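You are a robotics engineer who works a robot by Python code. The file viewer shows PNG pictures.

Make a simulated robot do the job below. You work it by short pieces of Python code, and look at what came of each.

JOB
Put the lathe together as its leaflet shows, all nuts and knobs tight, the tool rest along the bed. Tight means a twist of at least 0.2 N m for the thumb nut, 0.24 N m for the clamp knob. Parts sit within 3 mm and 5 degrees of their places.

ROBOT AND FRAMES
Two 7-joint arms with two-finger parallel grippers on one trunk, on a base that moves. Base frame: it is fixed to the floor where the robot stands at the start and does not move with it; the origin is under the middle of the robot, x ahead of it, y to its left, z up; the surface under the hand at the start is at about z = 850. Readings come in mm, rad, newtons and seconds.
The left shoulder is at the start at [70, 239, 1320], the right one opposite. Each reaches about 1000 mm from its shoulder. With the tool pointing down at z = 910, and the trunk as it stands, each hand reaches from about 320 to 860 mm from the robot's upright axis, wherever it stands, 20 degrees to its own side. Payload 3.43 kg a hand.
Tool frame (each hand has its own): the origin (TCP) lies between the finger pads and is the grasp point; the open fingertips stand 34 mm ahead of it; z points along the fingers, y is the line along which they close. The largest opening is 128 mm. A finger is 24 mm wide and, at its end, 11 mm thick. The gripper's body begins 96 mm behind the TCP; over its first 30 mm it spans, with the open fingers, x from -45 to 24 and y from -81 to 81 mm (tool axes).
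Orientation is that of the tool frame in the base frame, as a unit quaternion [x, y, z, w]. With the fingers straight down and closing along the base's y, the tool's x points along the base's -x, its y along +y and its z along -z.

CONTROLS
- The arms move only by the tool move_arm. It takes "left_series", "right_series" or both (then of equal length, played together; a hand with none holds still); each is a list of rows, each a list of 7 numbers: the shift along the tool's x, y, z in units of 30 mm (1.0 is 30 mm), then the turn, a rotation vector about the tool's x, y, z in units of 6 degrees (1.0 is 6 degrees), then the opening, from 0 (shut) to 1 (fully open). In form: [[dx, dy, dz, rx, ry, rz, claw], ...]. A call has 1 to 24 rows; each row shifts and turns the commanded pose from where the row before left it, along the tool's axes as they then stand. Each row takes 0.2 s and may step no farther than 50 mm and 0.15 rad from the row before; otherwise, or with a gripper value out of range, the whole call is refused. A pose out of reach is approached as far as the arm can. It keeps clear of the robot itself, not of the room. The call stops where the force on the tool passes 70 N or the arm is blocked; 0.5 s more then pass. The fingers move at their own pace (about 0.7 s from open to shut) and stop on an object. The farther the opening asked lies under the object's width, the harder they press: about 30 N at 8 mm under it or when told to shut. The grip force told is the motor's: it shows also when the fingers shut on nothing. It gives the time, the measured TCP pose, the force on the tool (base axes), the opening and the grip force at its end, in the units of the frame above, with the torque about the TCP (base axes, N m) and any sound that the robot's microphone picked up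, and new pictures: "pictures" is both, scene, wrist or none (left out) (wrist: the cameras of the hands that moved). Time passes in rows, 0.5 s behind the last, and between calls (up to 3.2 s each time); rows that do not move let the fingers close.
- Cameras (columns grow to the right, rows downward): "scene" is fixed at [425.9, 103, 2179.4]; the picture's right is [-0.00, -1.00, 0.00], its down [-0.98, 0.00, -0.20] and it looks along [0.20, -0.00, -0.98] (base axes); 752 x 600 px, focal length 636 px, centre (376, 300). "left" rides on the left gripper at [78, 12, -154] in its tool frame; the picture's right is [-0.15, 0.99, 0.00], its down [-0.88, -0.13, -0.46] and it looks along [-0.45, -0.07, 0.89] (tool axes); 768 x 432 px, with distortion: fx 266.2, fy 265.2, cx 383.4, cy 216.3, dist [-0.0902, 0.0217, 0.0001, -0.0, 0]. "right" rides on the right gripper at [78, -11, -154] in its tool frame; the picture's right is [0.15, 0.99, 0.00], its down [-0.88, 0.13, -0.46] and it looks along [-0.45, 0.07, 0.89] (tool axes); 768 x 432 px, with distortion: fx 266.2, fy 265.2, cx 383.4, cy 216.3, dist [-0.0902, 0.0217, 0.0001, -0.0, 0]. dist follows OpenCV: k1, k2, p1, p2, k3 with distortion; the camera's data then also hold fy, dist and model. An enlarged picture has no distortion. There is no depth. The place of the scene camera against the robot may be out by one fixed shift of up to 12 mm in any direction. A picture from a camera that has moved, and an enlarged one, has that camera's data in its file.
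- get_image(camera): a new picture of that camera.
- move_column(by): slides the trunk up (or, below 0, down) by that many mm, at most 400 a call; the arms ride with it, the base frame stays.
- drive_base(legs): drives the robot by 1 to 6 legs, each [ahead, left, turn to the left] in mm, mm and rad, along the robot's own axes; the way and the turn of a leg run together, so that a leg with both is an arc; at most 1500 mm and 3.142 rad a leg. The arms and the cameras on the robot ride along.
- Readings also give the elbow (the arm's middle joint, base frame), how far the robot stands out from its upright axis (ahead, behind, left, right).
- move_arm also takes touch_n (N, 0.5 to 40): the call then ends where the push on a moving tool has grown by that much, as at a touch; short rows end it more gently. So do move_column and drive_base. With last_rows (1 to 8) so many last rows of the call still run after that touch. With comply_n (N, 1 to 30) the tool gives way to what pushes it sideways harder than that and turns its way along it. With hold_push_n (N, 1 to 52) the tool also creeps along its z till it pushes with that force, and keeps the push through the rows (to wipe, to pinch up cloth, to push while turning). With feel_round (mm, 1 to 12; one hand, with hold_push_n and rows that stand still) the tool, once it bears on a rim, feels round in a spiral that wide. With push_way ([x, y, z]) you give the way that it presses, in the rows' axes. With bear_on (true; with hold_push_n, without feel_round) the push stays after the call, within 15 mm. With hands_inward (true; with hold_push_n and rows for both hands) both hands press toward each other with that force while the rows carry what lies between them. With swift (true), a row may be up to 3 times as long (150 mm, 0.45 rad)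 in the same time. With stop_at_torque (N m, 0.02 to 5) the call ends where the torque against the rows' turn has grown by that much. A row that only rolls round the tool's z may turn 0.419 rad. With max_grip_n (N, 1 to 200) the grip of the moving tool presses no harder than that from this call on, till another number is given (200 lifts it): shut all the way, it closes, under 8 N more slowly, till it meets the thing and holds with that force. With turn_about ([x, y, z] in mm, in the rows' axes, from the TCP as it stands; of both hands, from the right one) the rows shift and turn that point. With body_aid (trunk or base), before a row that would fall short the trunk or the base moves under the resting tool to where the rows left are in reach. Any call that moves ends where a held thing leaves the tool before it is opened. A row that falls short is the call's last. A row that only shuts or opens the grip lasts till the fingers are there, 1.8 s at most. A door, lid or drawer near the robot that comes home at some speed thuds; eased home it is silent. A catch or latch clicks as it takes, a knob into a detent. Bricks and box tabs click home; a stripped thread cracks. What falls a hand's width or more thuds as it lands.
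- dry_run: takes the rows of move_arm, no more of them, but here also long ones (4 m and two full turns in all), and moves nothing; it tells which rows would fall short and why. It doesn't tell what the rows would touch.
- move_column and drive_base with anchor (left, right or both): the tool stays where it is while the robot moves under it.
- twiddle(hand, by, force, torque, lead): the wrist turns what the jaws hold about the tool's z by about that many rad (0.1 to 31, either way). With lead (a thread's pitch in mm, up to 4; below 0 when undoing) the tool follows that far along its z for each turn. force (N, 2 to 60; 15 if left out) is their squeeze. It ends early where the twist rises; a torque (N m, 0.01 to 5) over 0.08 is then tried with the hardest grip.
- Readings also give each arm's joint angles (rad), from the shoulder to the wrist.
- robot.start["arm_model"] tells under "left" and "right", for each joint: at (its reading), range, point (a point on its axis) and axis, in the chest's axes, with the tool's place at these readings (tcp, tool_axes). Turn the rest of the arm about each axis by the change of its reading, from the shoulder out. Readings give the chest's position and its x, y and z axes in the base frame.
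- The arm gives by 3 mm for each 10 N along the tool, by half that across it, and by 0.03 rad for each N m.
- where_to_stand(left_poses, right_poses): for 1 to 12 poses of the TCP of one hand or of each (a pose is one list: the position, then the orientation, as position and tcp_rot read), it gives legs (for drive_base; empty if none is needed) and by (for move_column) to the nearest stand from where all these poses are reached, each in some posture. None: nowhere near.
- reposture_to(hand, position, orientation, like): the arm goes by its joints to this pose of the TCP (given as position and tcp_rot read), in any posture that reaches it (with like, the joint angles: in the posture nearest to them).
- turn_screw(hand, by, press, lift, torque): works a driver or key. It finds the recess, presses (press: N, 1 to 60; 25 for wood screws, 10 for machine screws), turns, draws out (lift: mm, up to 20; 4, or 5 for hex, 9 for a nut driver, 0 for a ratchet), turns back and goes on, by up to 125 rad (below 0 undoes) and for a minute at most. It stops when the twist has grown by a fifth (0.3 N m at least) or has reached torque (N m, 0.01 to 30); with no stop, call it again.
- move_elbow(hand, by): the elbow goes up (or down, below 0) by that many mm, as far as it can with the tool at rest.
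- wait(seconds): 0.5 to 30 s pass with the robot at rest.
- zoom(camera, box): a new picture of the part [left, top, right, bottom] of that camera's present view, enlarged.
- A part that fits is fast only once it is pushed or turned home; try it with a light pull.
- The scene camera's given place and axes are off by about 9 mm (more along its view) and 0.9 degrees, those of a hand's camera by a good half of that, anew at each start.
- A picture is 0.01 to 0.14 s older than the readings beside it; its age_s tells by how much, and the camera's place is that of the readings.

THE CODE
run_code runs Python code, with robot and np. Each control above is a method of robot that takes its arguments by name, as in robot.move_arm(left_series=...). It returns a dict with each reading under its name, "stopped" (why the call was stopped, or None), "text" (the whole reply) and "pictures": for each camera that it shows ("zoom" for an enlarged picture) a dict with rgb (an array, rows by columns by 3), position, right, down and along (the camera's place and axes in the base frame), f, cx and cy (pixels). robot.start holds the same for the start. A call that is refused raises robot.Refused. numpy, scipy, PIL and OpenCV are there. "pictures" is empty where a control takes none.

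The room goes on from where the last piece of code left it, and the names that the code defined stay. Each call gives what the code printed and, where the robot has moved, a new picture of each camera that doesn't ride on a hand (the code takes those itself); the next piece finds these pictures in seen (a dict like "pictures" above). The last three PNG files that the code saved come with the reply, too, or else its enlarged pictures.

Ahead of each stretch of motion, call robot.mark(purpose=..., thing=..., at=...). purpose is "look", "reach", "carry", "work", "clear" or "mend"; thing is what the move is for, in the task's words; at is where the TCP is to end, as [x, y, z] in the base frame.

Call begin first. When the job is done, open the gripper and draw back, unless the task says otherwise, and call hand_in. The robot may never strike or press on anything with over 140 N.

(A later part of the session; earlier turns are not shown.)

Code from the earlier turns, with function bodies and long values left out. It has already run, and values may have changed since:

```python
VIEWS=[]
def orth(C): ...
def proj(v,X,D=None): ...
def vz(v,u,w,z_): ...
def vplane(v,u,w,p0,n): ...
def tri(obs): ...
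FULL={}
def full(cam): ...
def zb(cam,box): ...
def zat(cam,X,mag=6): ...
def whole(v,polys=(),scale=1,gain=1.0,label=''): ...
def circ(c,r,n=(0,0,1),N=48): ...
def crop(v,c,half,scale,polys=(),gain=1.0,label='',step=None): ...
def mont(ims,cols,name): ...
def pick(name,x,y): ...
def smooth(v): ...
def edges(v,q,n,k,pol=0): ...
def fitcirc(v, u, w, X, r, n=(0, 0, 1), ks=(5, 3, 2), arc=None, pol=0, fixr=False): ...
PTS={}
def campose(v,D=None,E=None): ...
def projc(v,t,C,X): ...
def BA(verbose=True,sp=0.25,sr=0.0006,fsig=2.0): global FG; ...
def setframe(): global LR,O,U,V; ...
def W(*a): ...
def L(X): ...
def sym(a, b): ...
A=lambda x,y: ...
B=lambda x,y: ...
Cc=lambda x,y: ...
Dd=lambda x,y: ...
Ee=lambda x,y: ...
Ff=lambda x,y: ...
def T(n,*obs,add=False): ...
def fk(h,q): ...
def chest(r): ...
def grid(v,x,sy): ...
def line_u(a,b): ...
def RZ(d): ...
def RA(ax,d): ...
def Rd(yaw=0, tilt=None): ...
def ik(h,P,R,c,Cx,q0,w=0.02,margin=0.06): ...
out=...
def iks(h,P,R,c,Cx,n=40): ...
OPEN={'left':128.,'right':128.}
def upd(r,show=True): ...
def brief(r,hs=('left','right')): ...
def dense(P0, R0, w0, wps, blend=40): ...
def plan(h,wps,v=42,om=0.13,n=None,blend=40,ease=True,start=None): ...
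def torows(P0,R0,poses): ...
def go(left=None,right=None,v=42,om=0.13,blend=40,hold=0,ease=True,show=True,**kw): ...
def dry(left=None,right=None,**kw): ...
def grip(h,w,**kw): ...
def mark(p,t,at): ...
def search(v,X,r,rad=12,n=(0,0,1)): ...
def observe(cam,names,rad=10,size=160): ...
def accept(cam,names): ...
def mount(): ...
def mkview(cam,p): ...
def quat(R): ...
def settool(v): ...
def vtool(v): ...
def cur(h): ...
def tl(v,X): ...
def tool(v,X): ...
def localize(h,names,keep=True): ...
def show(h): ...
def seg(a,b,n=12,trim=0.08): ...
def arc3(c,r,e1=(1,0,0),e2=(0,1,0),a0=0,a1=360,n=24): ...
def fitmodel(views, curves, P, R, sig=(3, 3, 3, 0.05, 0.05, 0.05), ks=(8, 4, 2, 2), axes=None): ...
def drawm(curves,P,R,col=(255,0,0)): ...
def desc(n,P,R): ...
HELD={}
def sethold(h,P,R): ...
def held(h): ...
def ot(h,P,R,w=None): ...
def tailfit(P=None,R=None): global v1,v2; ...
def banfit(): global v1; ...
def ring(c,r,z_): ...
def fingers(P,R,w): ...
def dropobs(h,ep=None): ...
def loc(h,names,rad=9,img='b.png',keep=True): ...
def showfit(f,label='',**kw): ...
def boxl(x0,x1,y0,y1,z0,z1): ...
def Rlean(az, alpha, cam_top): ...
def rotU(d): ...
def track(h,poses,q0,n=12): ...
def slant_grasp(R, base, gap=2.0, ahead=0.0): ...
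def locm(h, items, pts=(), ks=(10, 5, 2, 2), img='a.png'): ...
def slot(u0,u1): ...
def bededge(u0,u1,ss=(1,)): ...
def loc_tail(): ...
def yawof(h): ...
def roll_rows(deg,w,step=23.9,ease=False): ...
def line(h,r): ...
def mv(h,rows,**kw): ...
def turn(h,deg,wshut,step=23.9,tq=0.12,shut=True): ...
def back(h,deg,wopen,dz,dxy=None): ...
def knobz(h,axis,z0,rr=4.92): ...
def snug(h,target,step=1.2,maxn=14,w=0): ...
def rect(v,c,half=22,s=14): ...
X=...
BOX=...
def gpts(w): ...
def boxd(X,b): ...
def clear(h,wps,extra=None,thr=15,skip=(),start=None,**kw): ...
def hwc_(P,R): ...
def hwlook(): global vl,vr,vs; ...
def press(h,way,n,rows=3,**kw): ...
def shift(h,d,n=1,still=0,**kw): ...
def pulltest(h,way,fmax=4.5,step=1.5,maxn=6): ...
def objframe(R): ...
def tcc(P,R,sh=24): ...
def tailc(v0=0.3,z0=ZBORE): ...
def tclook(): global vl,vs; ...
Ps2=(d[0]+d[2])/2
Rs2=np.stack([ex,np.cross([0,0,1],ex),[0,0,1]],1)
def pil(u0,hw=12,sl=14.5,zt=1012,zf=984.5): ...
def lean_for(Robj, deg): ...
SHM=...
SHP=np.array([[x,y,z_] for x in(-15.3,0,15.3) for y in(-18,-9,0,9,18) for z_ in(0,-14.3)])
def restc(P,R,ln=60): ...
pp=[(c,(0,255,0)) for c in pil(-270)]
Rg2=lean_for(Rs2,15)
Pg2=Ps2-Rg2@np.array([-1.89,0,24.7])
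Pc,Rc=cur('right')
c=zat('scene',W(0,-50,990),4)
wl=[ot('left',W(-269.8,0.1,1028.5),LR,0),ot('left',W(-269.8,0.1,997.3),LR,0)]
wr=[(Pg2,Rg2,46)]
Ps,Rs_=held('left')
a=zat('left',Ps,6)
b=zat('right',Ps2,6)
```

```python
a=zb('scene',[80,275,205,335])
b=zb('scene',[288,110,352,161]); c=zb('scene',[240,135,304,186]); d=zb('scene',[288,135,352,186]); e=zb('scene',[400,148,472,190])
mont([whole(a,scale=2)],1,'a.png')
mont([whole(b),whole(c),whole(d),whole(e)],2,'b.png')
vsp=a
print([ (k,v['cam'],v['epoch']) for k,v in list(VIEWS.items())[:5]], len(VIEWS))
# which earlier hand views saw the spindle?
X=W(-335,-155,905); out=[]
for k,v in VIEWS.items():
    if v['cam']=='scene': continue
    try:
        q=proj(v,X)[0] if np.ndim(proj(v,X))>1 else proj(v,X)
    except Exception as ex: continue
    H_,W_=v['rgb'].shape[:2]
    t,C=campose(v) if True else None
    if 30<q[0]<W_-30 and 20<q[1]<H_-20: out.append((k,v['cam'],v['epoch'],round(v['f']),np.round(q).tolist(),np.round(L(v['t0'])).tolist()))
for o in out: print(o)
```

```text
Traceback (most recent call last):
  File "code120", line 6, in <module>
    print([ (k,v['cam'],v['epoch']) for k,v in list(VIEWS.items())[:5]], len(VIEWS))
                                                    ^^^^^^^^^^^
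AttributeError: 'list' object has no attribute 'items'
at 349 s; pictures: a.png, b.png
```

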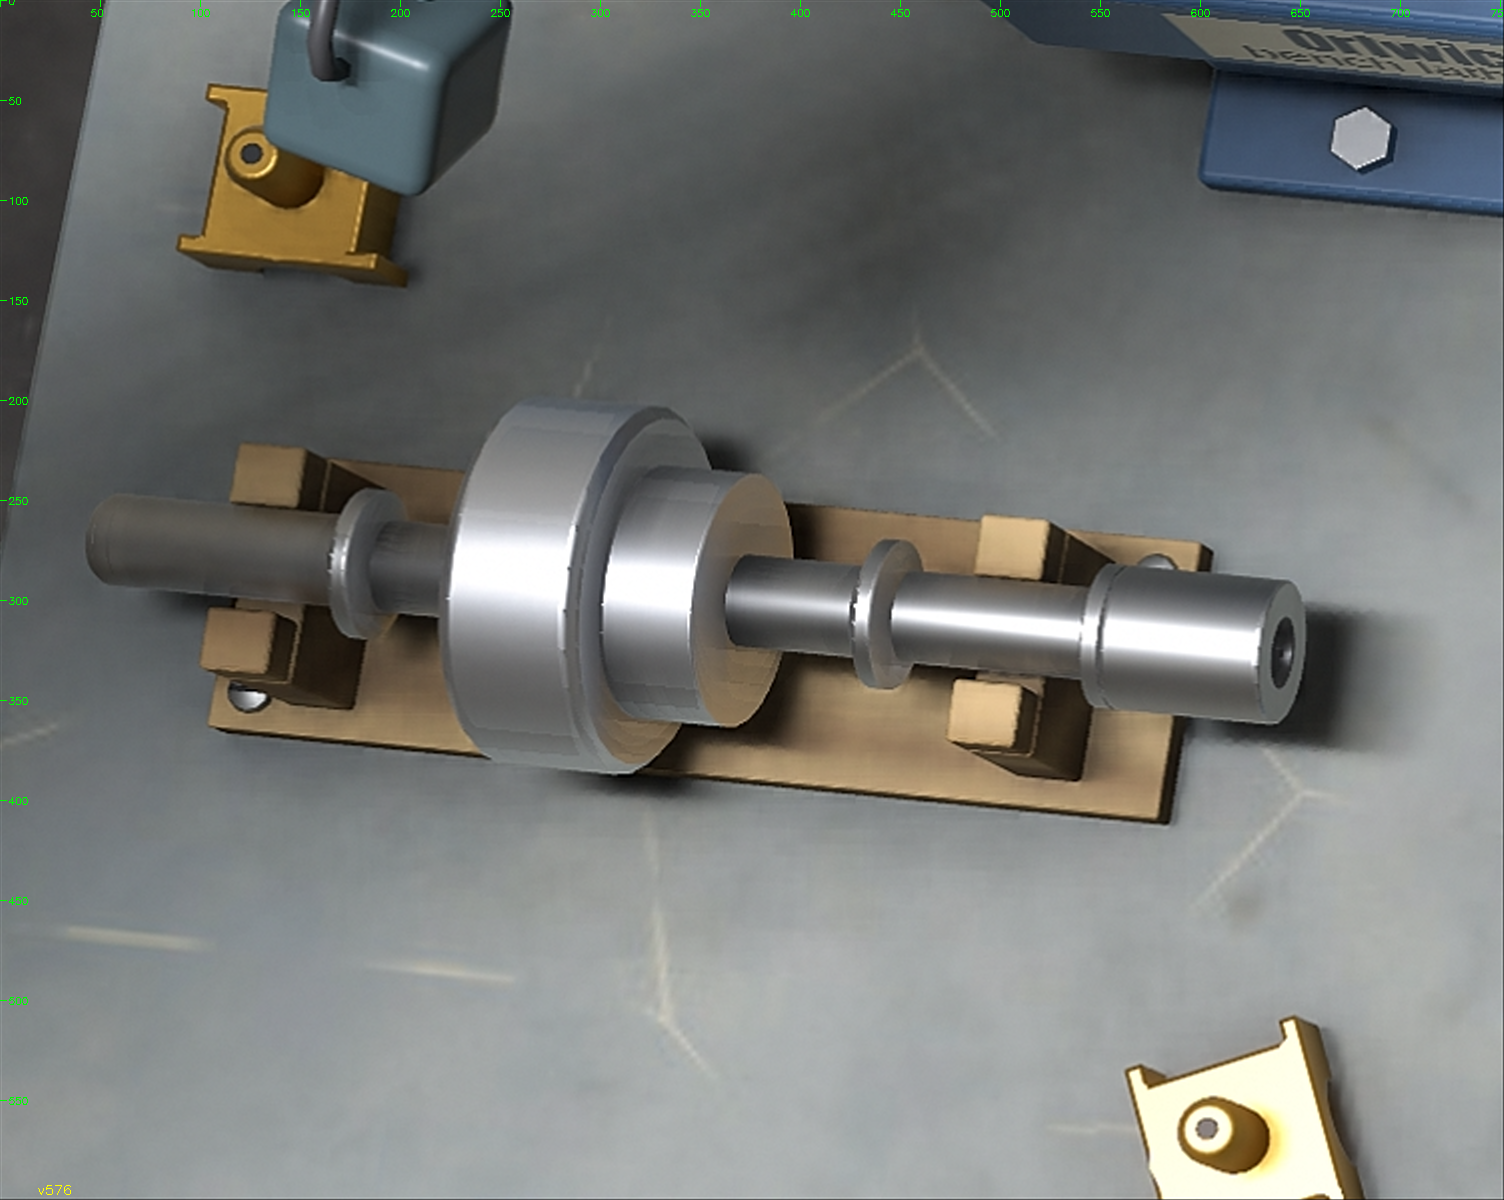

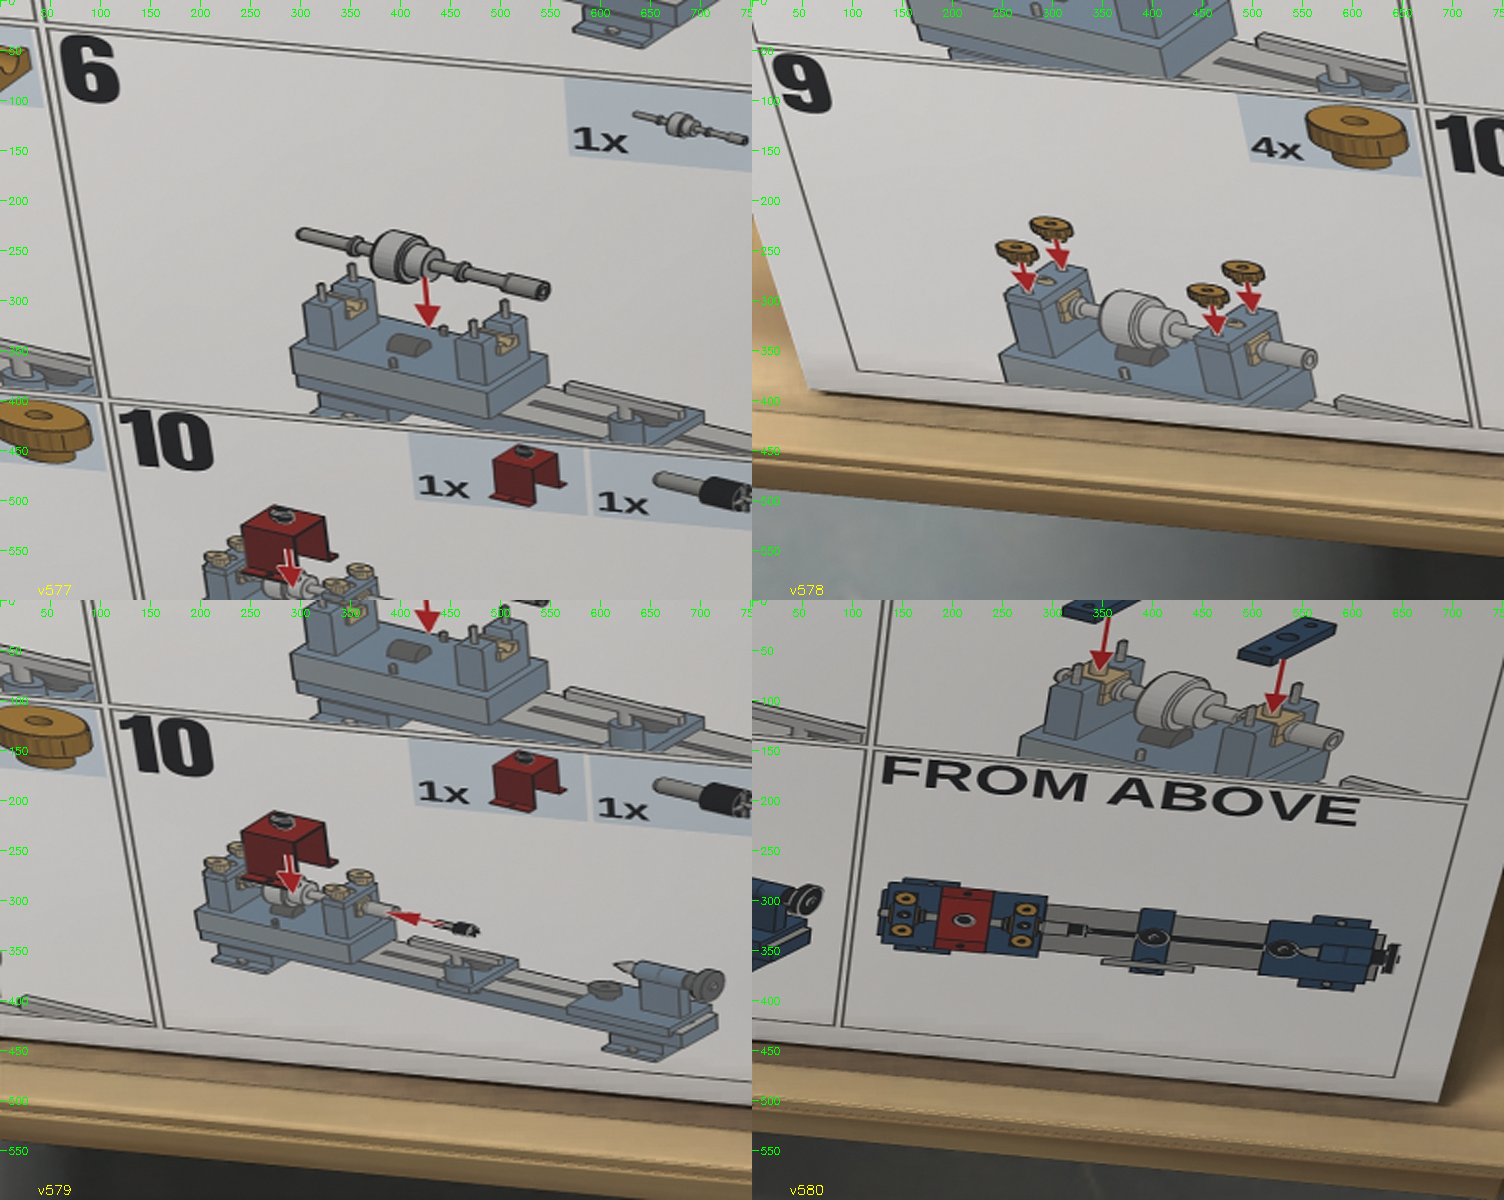

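```python
X=W(-335,-155,900); out=[]
for v in VIEWS:
    if v['cam']=='scene': continue
    q=np.ravel(proj(v,X))
    H_,W_=v['rgb'].shape[:2]
    t,C=campose(v)
    d=(X-t)@C[:,2] if True else 0
    if d>50 and 30<q[0]<W_-30 and 20<q[1]<H_-20: out.append((v['id'],v['cam'],v['epoch'],round(v['f']),np.round(q).tolist(),np.round(L(t)).tolist()))
for o in out: print(o)
for nm,(x,y) in dict(nose=(1283,653),left=(98,540),colL=(365,563),colR=(885,615),pul=(560,585)).items():
    print(nm,[np.round(L(vz(vsp,x/2,y/2,z_)),1).tolist() for z_ in (885,895,905)])
```

```text
(1, 'left', 0, 266, [517.0, 202.0], [-99.0, -357.0, 1327.0])
(2, 'right', 0, 266, [631.0, 271.0], [361.0, -392.0, 1379.0])
(32, 'left', 0, 1448, [216.0, 60.0], [-99.0, -357.0, 1327.0])
(47, 'right', 0, 1348, [387.0, 87.0], [361.0, -392.0, 1379.0])
(49, 'left', 0, 1538, [677.0, 315.0], [-99.0, -357.0, 1327.0])
(55, 'right', 0, 1348, [361.0, 269.0], [361.0, -392.0, 1379.0])
(56, 'right', 0, 1353, [474.0, 79.0], [361.0, -392.0, 1379.0])
(78, 'left', 0, 457, [274.0, 100.0], [-99.0, -357.0, 1327.0])
(81, 'left', 1, 266, [397.0, 71.0], [-310.0, -144.0, 1329.0])
(82, 'right', 1, 266, [615.0, 168.0], [144.0, -229.0, 1380.0])
(107, 'right', 1, 1358, [349.0, 30.0], [144.0, -229.0, 1380.0])
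(115, 'right', 2, 266, [615.0, 167.0], [141.0, -226.0, 1380.0])
(116, 'left', 3, 266, [338.0, 72.0], [-388.0, -133.0, 1271.0])
(139, 'left', 4, 266, [338.0, 70.0], [-387.0, -129.0, 1270.0])
(191, 'left', 13, 266, [338.0, 72.0], [-387.0, -133.0, 1271.0])
(192, 'left', 14, 266, [300.0, 57.0], [-388.0, -130.0, 1110.0])
(204, 'left', 16, 266, [264.0, 45.0], [-388.0, -130.0, 1044.0])
(267, 'left', 27, 266, [151.0, 328.0], [9.0, 81.0, 1124.0])
(270, 'left', 27, 1361, [426.0, 59.0], [9.0, 81.0, 1124.0])
(276, 'left', 28, 266, [120.0, 307.0], [0.0, 79.0, 1121.0])
(279, 'left', 28, 1364, [413.0, 48.0], [0.0, 79.0, 1121.0])
(472, 'left', 122, 266, [545.0, 322.0], [96.0, -186.0, 1059.0])
(481, 'left', 124, 266, [567.0, 351.0], [83.0, -178.0, 1010.0])
nose [[-236.2, -157.9, 885.0], [-232.9, -159.4, 895.0], [-229.7, -160.9, 905.0]]
left [[-444.2, -158.3, 885.0], [-439.4, -159.8, 895.0], [-434.6, -161.3, 905.0]]
colL [[-397.3, -157.8, 885.0], [-392.8, -159.3, 895.0], [-388.4, -160.8, 905.0]]
colR [[-305.9, -158.0, 885.0], [-302.1, -159.5, 895.0], [-298.4, -161.1, 905.0]]
pul [[-362.9, -158.3, 885.0], [-358.7, -159.8, 895.0], [-354.5, -161.3, 905.0]]
at 349 s; pictures: none, as the robot has not moved
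```

```python
VI={v['id']:v for v in VIEWS}
mont([whole(VI[49]),whole(VI[55],gain=1.2),whole(VI[32]),crop(VI[192],(300,65),(128,72),3)],2,'a.png')
```

```text
at 349 s; pictures: a.png
```

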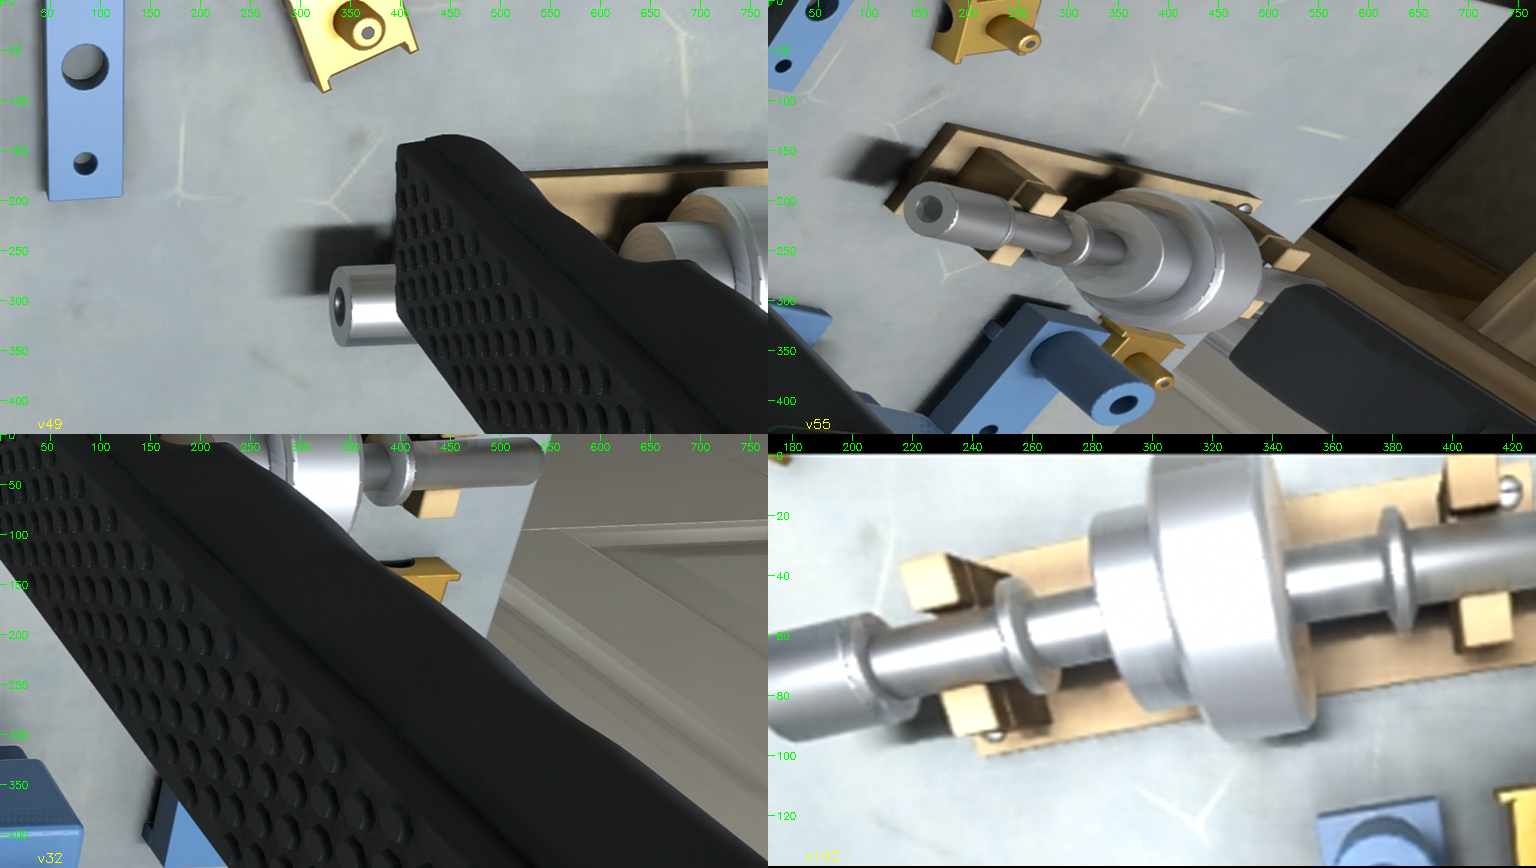

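```python
Xn=T('nose',(VI[49],339.5,306),(VI[55],162,209),(vsp,641.5,326.5))
print(Xn)
def spc(P,R,prof,col=(255,0,0)):
    return [(circ(P+R[:,0]*x,r_,R[:,0]),col) for x,r_ in prof]
Xn=np.asarray(Xn if Xn is not None else PTS['nose'])
print(L(Xn))
prof=[(0,12),(0,6.3),(-29,13),(-32,13),(-69,13),(-72,13),(-97,22),(-113,22),(-115,32),(-139,32),(-159,13),(-162,13),(-208,8)]
pl=spc(Xn,LR,prof)
mont([crop(vsp,(350,290),(330,110),2.3,pl),crop(VI[192],(300,65),(150,60),5,pl)],1,'a.png')
```

```text
nose [-233.72 -159.24  893.09] [0.2, 0.09, 0.2]
[657.65 503.47 893.09]
[-233.72 -159.24  893.09]
at 349 s; pictures: a.png
```

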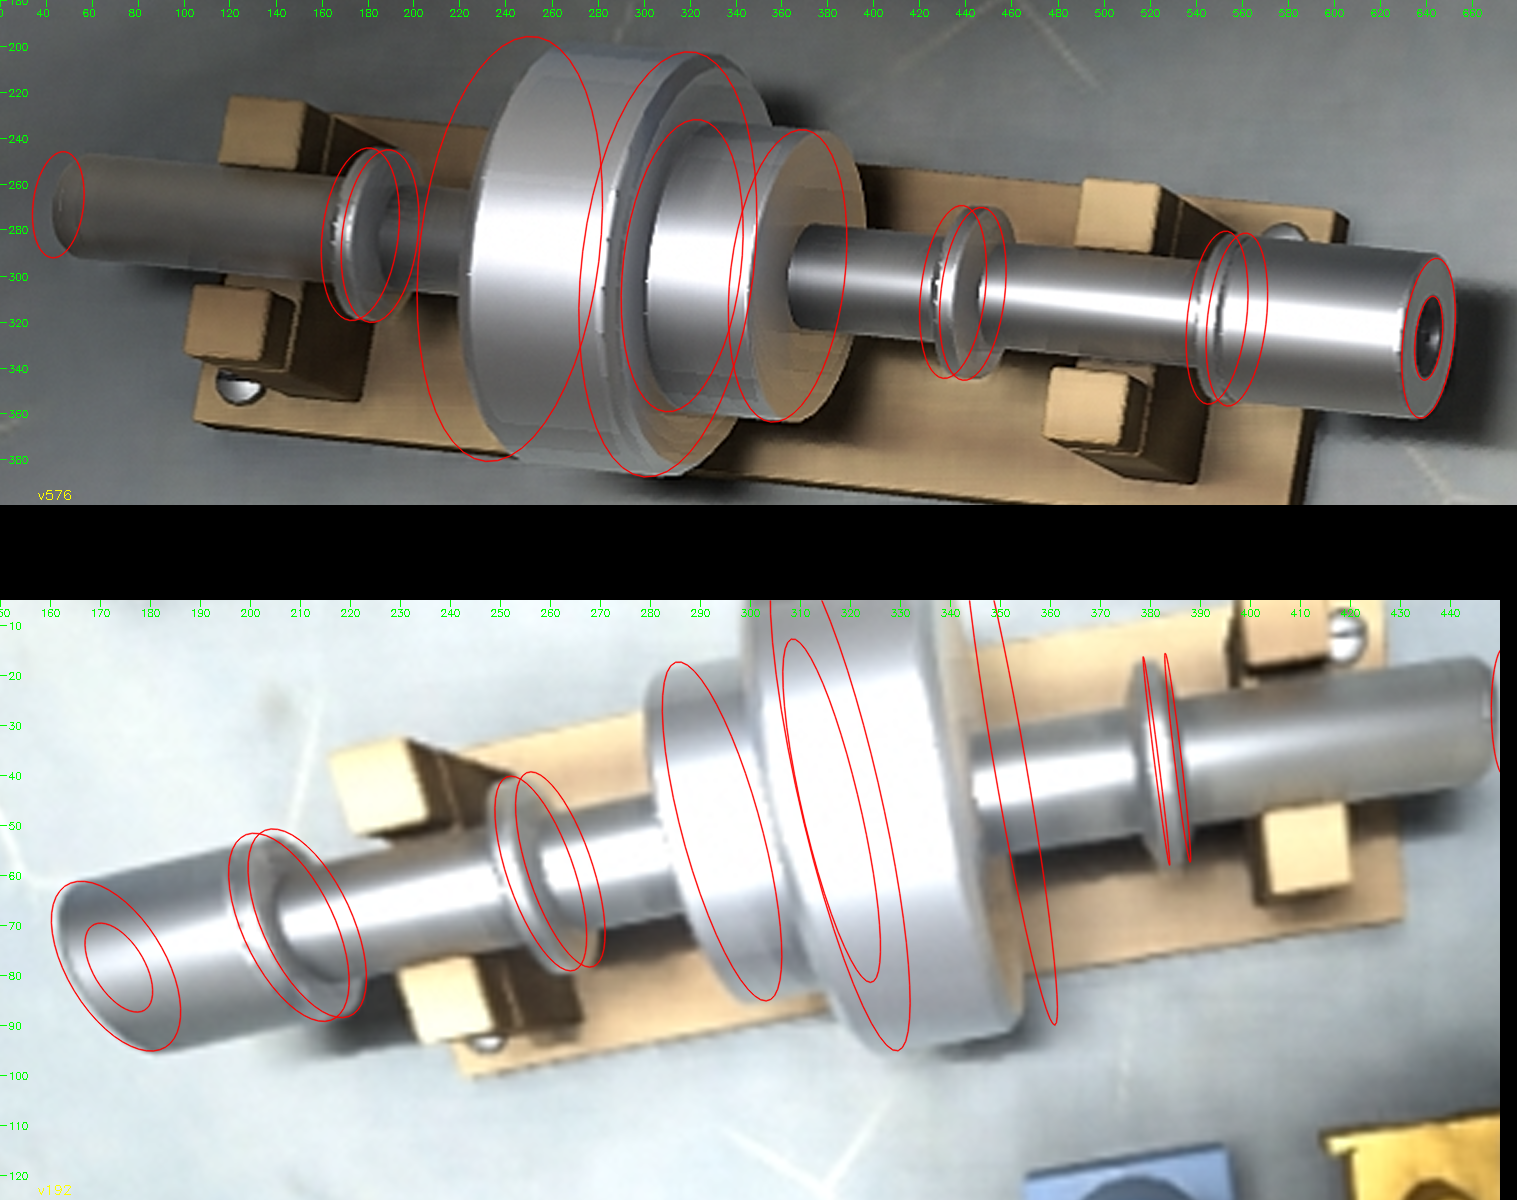

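```python
def grip2(wl,wr,**kw):
    r=robot.move_arm(left_series=[[0]*6+[wl/128]],right_series=[[0]*6+[wr/128]],**kw)
    OPEN['left']=wl; OPEN['right']=wr
    upd(r,False); line('left',r); line('right',r); return r
Psp=W(-233.72,-159.24,893.09)   # nose centre
Gsp=Psp-113.5*U+np.array([0,0,44.0])
mark('clear','lower shell',cur('left')[0]+np.array([0,0,60.]))
grip2(44,0)
Pr,Rr_=cur('right')
b=zat('right',Ps2,6)
Pf,Rf=fitmodel([b],SHM,Ps2,Rs2,sig=(2,2,0.3,0.003,0.003,0.03))[:2]
print(L(Pf)); sethold('right',Pf,Rf); print(HELD['right'])
mont([whole(b,drawm(SHM,Pf,Rf))],1,'a.png')
Pl,Rl_=cur('left')
BOX['spindle']=(-442,-232,-191,-127,848.4,925)
wl=[(Pl+np.array([0,0,62.]),Rl_,46),(W(-320,-110,1075),lean_for(LR,7),52),(Gsp+np.array([0,0,75.]),Rd(0),54),(Gsp+np.array([0,0,48.]),Rd(0),54)]
wr=[(Pr+np.array([0,0,70.]),Rr_,0),ot('right',W(150,-120,1040),RZ(-15)@LR,0),ot('right',W(-100,-20,1078),LR,0),ot('right',W(-140,0.2,1072),LR,0),ot('right',W(-140,0.2,1033),LR,0)]
clear('left',wl); clear('right',wr,extra=SHP)
dry(left=wl,right=wr)
```

```text
t 351.1 yaw 0.1 L [-270.83   -6.93 1021.5 ] F [-0.45 -0.55 -1.1 ] Tz -0.02 w 44.3 g 0  
   t 351.1 yaw -30.8 L [ 344.56 -144.44  887.7 ] F [ 0.02 -0.2   0.4 ] Tz -0.02 w 30.6 g 30  
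  fit dx [0.41 0.58 0.79] drot(deg) [-0.61  0.02  0.07] med err 0.40
[ 348.95 -137.84  863.48]
(array([-0.41, -0.16, 25.08]), array([[ 0.  , -0.96, -0.27],
       [-1.  ,  0.  , -0.  ],
       [ 0.  ,  0.27, -0.96]]))
clearance [(('finger', 'pL'), (8.8, [-271.0, -7.0, 1026.0])), (('finger', 'sLF'), (9.2, [-289.0, -43.0, 1081.0]))]
clearance [(('part', 'table'), (4.6, [345.0, -144.0, 892.0])), (('part', 'pR'), (6.7, [-140.0, -7.0, 1057.0])), (('finger', 'table'), (7.2, [345.0, -144.0, 892.0])), (('finger', 'pR'), (9.7, [-140.0, -7.0, 1057.0])), (('part', 'sRB'), (9.8, [-140.0, -7.0, 1057.0])), (('part', 'sRF'), (10.2, [-140.0, -7.0, 1073.0]))]
every row is in reach
at 351 s; pictures: scene, a.png
```

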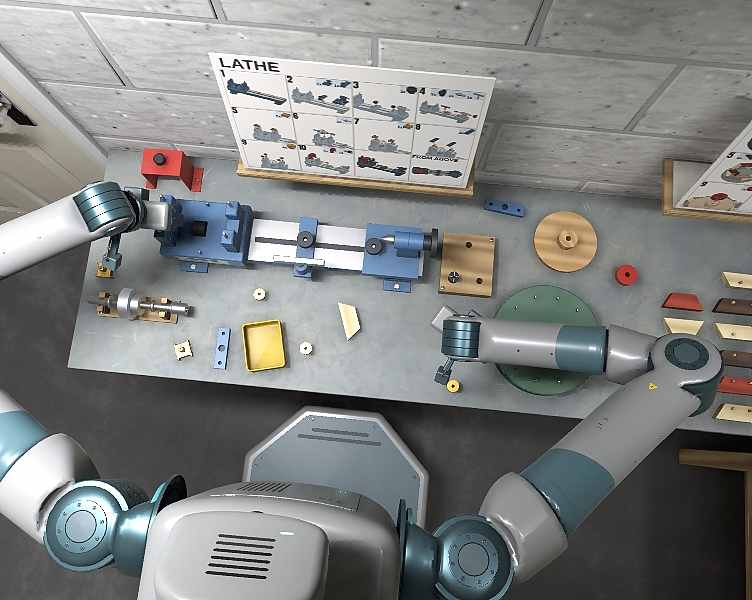

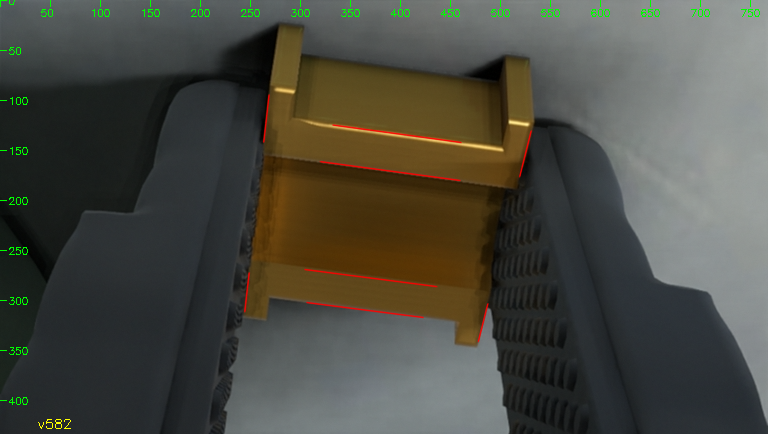

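```python
sethold('right',Pf,Rs2)
wr=[(Pr+np.array([0,0,70.]),Rr_,0),ot('right',W(150,-120,1040),RZ(-15)@LR,0),ot('right',W(-100,-20,1078),LR,0),ot('right',W(-140,0.2,1072),LR,0),ot('right',W(-140,0.2,1032),LR,0)]
mark('carry','lower shell',ot('right',W(-140,0.2,998.8),LR)[0])
r=go(left=wl,right=wr)
loc('right',['n1','sRF','sRB','sLF','sLB','kn1'])
Ps,Rs_=held('right'); print(L(Ps),LR.T@Rs_)
loc('left',['us1','us2','c2a','c2b','n1'],img='c.png')
a=zat('right',Ps,6)
ppR=[(c,(0,255,0)) for c in pil(-140)]
prof=[(0,12),(-29,13),(-32,13),(-68,13),(-71,13),(-94,22),(-111,22),(-111,32),(-133,32),(-159,13),(-162,13),(-206,8)]
b=zat('left',Psp-113*U,3)
mont([whole(a,drawm(SHM,Ps,Rs_)+ppR,gain=1.4),whole(b,spc(Psp,LR,prof)),whole(FULL['left'])],2,'a.png')
```

```text
t 355.8 stopped: None {"left joints allow a turn about the tool's z of": [3.84, -2.094], "right joints allow a turn about the tool's z of": [4.887, -1.396], 'stops so far': '1, the hardest at 78 N'}
  left L [-343.19 -159.8   983.2 ] z [0.002, 0.004, -1.0] yaw 0.02 F [ 0.44 -0.36 -0.4 ] T [0.01 0.   0.01] w 53.7 g 0.1 q [ 1.41  1.35 -1.7   2.21  1.36 -1.36  0.89]
  right L [-138.68   -7.16 1056.8 ] z [0.004, 0.26, -0.966] yaw 0.12 F [ 0.21 -0.08 -1.6 ] T [-0.04 -0.01 -0.01] w 30.6 g 29.9 q [ 1.58 -0.2  -1.68  1.37 -1.81  1.47 -1.55]
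loc right ('sRF', 'sRB', 'sLF', 'sLB') chi2 1.9 [-0.41  0.72  0.41 -0.46 -0.02 -0.26]
right at [-138.76   -6.91 1056.43] z [0.0055, 0.2601, -0.9656] yaw 0.16
[-138.47    0.02 1032.32] [[ 1. -0. -0.]
 [ 0.  1. -0.]
 [ 0.  0.  1.]]
loc left ('us1', 'us2', 'c2a', 'c2b', 'n1') chi2 1.6 [ 0.62  0.75  0.79 -0.38  0.36 -0.11]
left at [-343.6  -159.85  984.03] z [0.0008, 0.0025, -1.0] yaw 0.11
at 356 s; pictures: scene, b.png, c.png, a.png
```

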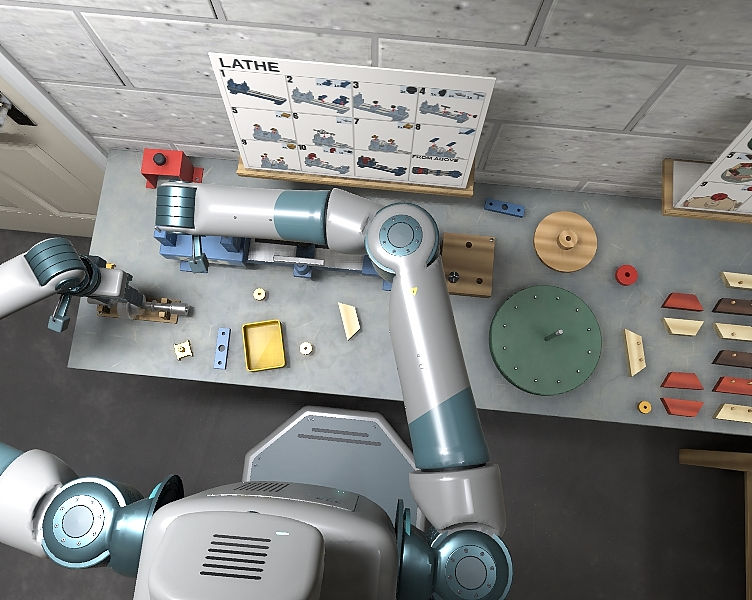

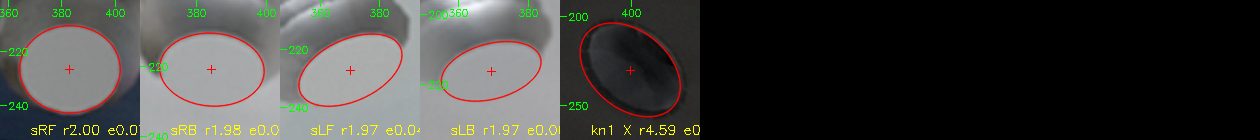

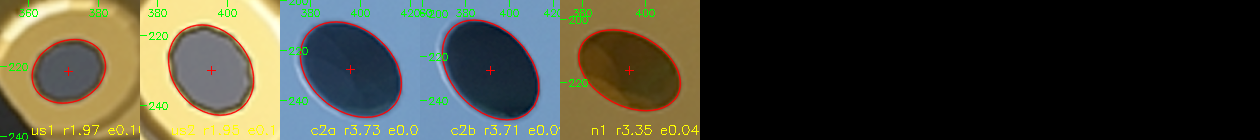

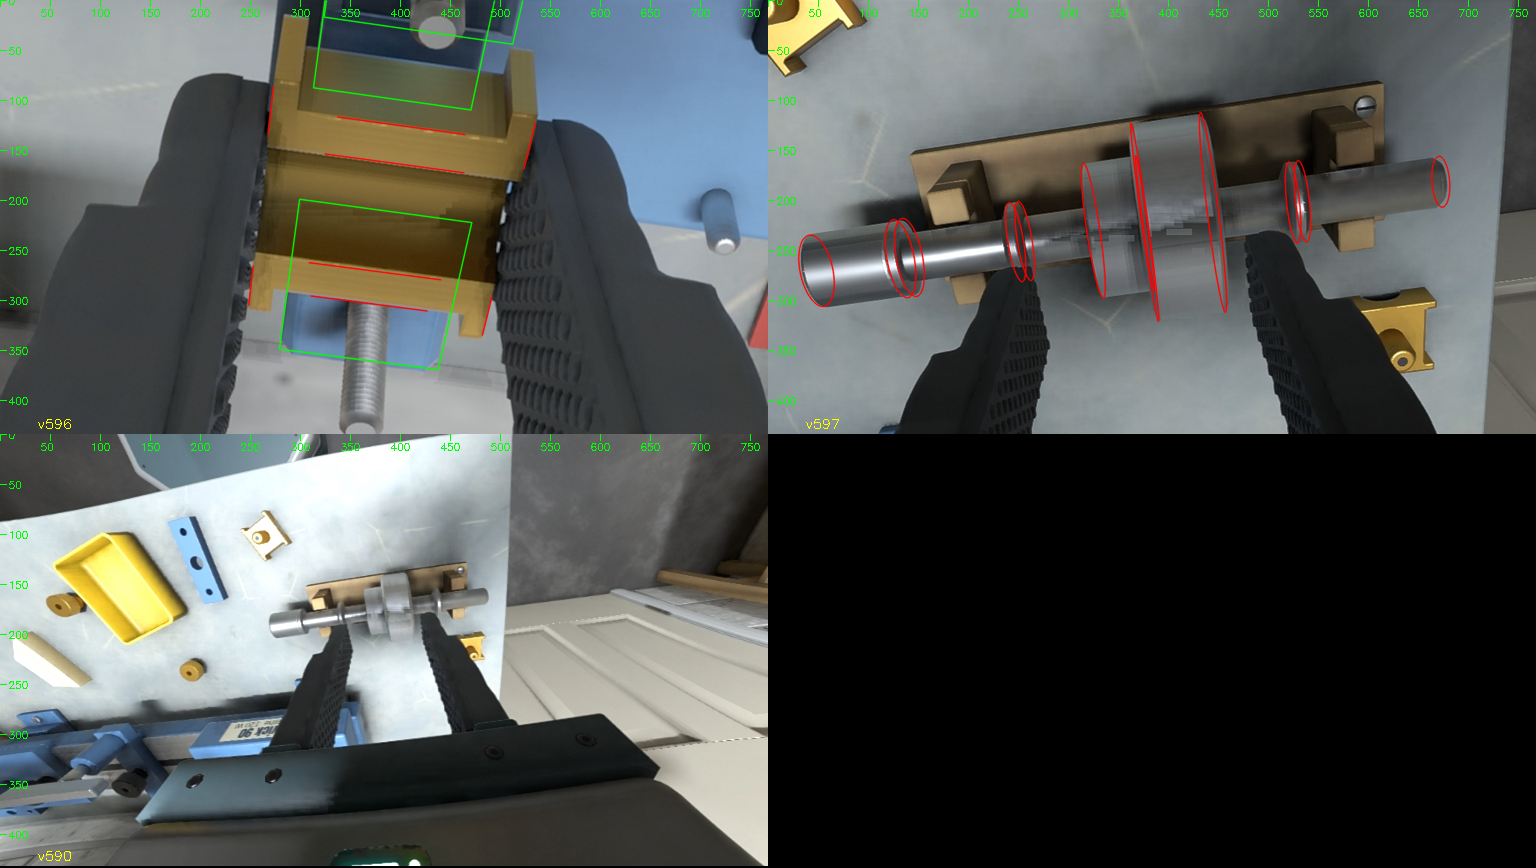

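```python
Gsp=Psp-114*U+np.array([0,0,44.0])
wr=[ot('right',W(-140,0.1,1029),LR,0),ot('right',W(-140,0.1,997.6),LR,0)]
wl=[(Gsp+np.array([0,0,36.]),Rd(0),53),(Gsp,Rd(0),52)]
r=go(left=wl,right=wr,v=4.5,blend=3,touch_n=5)
loc('right',['sRF','sLF','sLB','n1'])
Ps,Rs_=held('right'); print(L(Ps))
loc('left',['us1','us2','c2a','c2b','n1'],img='c.png')
a=zat('right',Ps,6)
prof=[(0,12),(-29,13),(-32,13),(-68,13),(-71,13),(-94,22),(-111,22),(-111,32),(-134,32),(-159,13),(-162,13),(-206,8)]
b=zat('left',Psp-113*U,2.5)
mont([whole(a,drawm(SHM,Ps,Rs_)+ppR,gain=1.4),whole(b,spc(Psp,LR,prof))],2,'a.png')
```

```text
t 359.1 stopped: stopped in row 12 (right hand): the force on the tool changed by as much as was asked; the commanded pose now lies on the row's line, as far along as the tool got {"left joints allow a turn about the tool's z of": [3.84, -2.094], "right joints allow a turn about the tool's z of": [4.887, -1.396], 'stops so far': '1, the hardest at 78 N', 'stopped in row 12 (right hand)': "the force on the tool changed by as much as was asked; the commanded pose now lies on the row's line, as far along as the tool got"}
  left L [-350.46 -159.46  937.5 ] z [0.002, 0.002, -1.0] yaw 0.02 F [ 0.87  0.29 -0.2 ] T [ 0.02  0.01 -0.01] w 52.7 g 0.1 q [ 1.32  1.33 -1.74  2.16  1.28 -1.27  0.88]
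  right L [-140.36   -8.44 1024.2 ] z [0.001, 0.256, -0.967] yaw -0.03 F [0.58 0.26 1.  ] T [ 0.02 -0.02  0.  ] w 30.6 g 30.7 q [ 1.53 -0.21 -1.72  1.35 -1.85  1.43 -1.54]
loc right ('sRF', 'sLF', 'sLB') chi2 1.8 [-0.29  0.26  0.32 -0.3  -0.14 -0.6 ]
right at [-140.42   -7.69 1023.18] z [0.0001, 0.2572, -0.9664] yaw 0.07
[-140.26   -0.84  999.05]
loc left ('us2', 'c2a', 'c2b', 'n1') chi2 1.7 [-0.05  0.5   1.1  -0.2  -0.45  0.04]
left at [-349.73 -159.    937.8 ] z [0.0019, 0.0004, -1.0] yaw 0.11
at 359 s; pictures: scene, b.png, c.png, a.png
```

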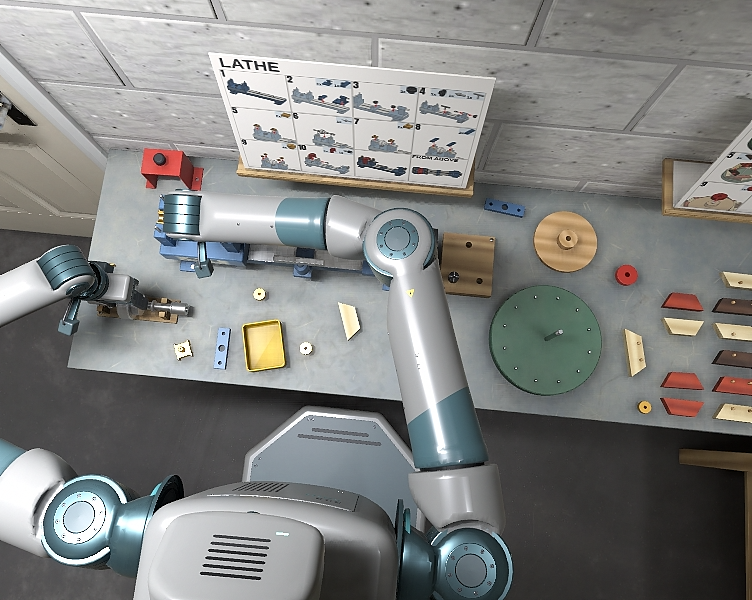

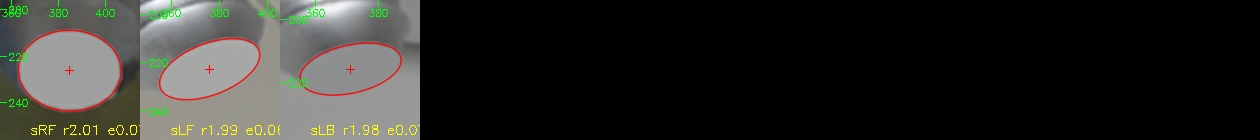

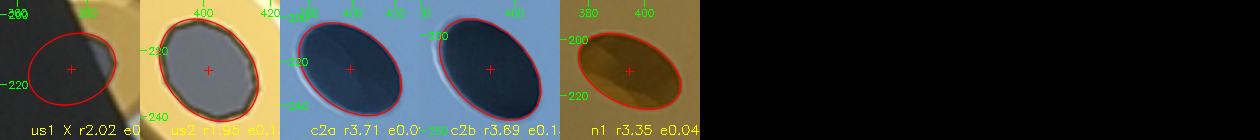

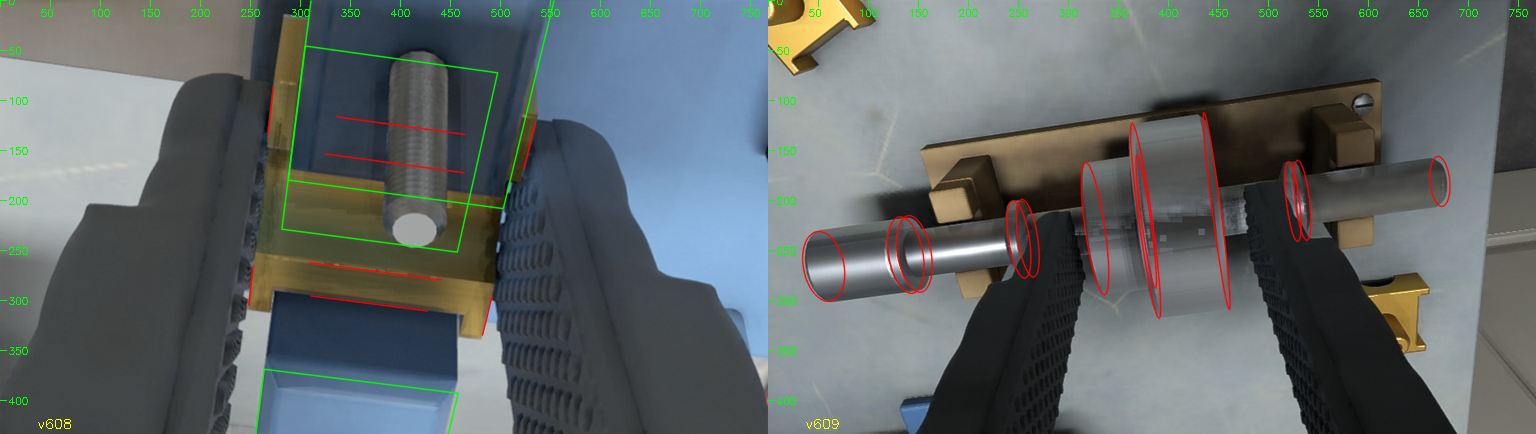

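```python
mark('reach','spindle',Gsp)
Rl_=cur('left')[1]; a_=Rl_.T@(1.4*U+np.array([0,0,-0.6]))/30
r=robot.move_arm(left_series=[[*a_,0,0,0,46/128],[0]*6+[0]],right_series=[[0]*6+[44/128]]*2)
OPEN['left']=0; OPEN['right']=44; upd(r,False); line('left',r); line('right',r)
loc('left',['us2','c2a','c2b','n1'],img='c.png')
Pl,Rl_=cur('left')
b=zat('left',Psp-113*U,2.5)
Pn=W(L(Pl)[0]+114,-159.24,893.09); print(L(Pn))
mont([whole(b,spc(Pn,LR,prof),scale=2)],1,'a.png')
sethold('left',Pn,LR); print(HELD['left'])
SPP=np.concatenate([circ(np.array([x,0,0.]),r_,(1,0,0),12) for x,r_ in prof+[(-50,8),(-180,8)]])
BOX.pop('spindle'); BOX['cradle']=(-430,-255,-186,-134,848.4,903)
Pc1=(PTS['c1a']+PTS['c1b'])/2; d_=L(PTS['c1b'])-L(PTS['c1a']); yc1=np.degrees(np.arctan2(d_[1],d_[0])); print(L(Pc1),yc1)
Rc1=RZ(yc1)@LR; Rg1=lean_for(Rc1,12); Pg1=Pc1-Rg1@np.array([-1.6,0,26.2])
Pr,Rr_=cur('right')
wr=[(Pr+np.array([0,0,72.]),Rr_,46),(W(100,-40,1105),lean_for(LR,14),60),(W(415,0,1090),Rg1,90),(Pg1-Rg1[:,2]*70,Rg1,102),(Pg1-Rg1[:,2]*35,Rg1,102)]
wl=[ot('left',Pn+np.array([0,0,50.]),LR,0),ot('left',W(-205,-135,1040),LR,0),ot('left',W(-110,-40,1068),LR,0),ot('left',W(-90,0.2,1064),LR,0),ot('left',W(-90,0.2,1024),LR,0)]
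clear('left',wl,extra=SPP); clear('right',wr+[(Pg1,Rg1,102)])
dry(left=wl,right=wr+[(Pg1,Rg1,102)])
```

```text
t 359.9 yaw 0.3 L [-348.8  -158.98  937.  ] F [-1.9 -0.1  0.6] Tz -0.05 w 40.1 g 30  
   t 359.9 yaw -0.0 L [-141.3    -8.03 1023.3 ] F [ 1.2  -0.88 -0.2 ] Tz 0.01 w 44.5 g 0  
loc left ('us2', 'c2a', 'c2b', 'n1') chi2 1.3 [-0.9  -0.21  0.28  0.05 -0.32  0.4 ]
left at [-348.29 -159.09  937.6 ] z [0.0012, -0.0015, -1.0] yaw 0.18
[-234.29 -159.24  893.09]
(array([   0.45, -113.94,   44.66]), array([[ 0., -1.,  0.],
       [-1., -0., -0.],
       [ 0., -0., -1.]]))
[413.98 139.55 860.24] -7.552495894249938
clearance [(('part', 'cradle'), (-25.2, [-348.0, -159.0, 942.0])), (('part', 'pL'), (4.0, [-204.0, 0.0, 1069.0])), (('part', 'pR'), (4.0, [-204.0, 0.0, 1069.0])), (('finger', 'cradle'), (4.5, [-348.0, -159.0, 942.0])), (('part', 'sLF'), (6.3, [-248.0, -63.0, 1106.0])), (('part', 'sRF'), (14.6, [-222.0, -34.0, 1111.0]))]
clearance [(('finger', 'table'), (1.4, [413.0, 133.0, 886.0])), (('finger', 'pR'), (9.1, [-141.0, -8.0, 1028.0]))]
every row is in reach
at 360 s; pictures: scene, c.png, a.png
```

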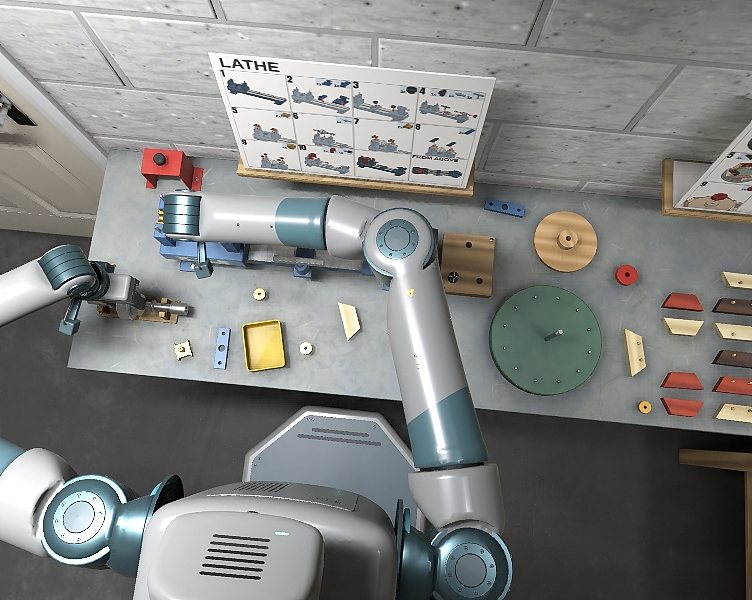

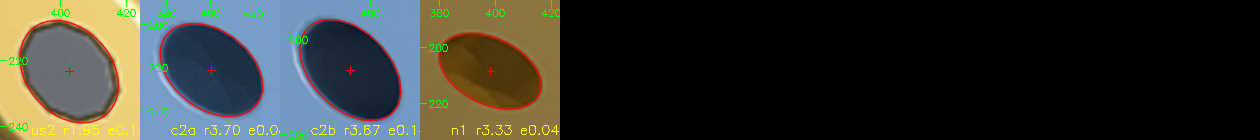

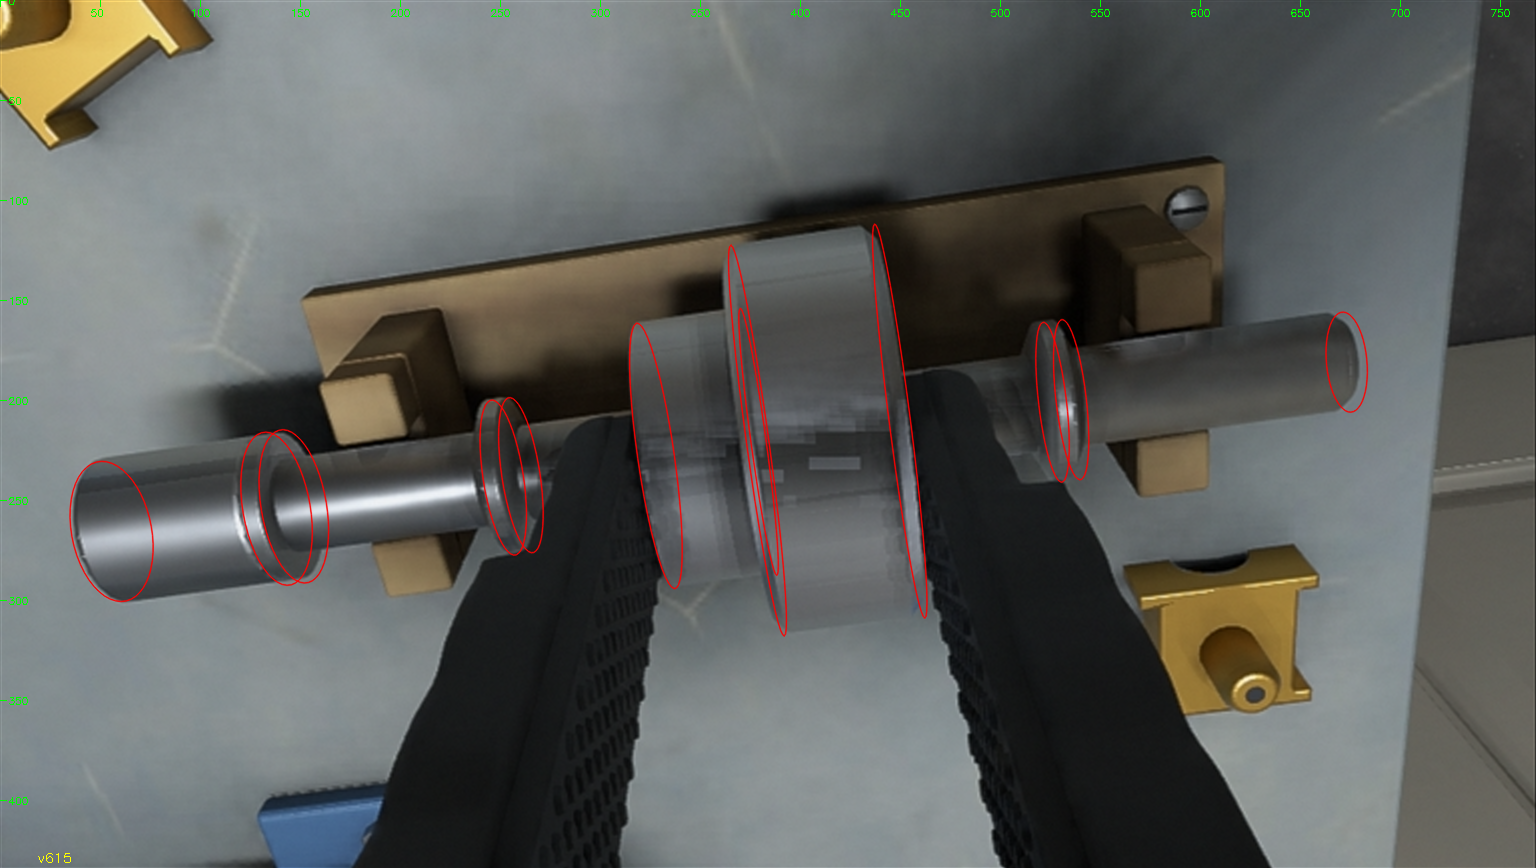

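```python
mark('carry','spindle',ot('left',W(-90,0.2,999),LR)[0])
r=go(left=[ot('left',Pn+np.array([0,0,26.]),LR,0)],right=[(Pr+np.array([0,0,40.]),Rr_,45)],v=14)
Pt,Rt=held('left')
b=zat('left',Pt-113*U,2.5)
mont([whole(b,spc(Pt,Rt,prof),scale=2)],1,'a.png')
```

```text
t 361.3 stopped: None {"left joints allow a turn about the tool's z of": [3.84, -2.094], "right joints allow a turn about the tool's z of": [4.887, -1.396], 'stops so far': '1, the hardest at 78 N'}
  left L [-347.84 -160.49  961.5 ] z [0.002, -0.002, -1.0] yaw 0.25 F [ 0.37 -0.66 -8.8 ] T [ 0.02  0.02 -0.02] w 40.1 g 29.9 q [ 1.35  1.34 -1.7   2.19  1.32 -1.32  0.88]
  right L [-141.42   -6.94 1063.3 ] z [0.003, 0.256, -0.967] yaw -0.01 F [ 0.42 -0.16  0.2 ] T [-0.03 -0.02  0.  ] w 44.5 g 0.1 q [ 1.59 -0.2  -1.67  1.37 -1.8   1.47 -1.55]
at 361 s; pictures: scene, a.png
```

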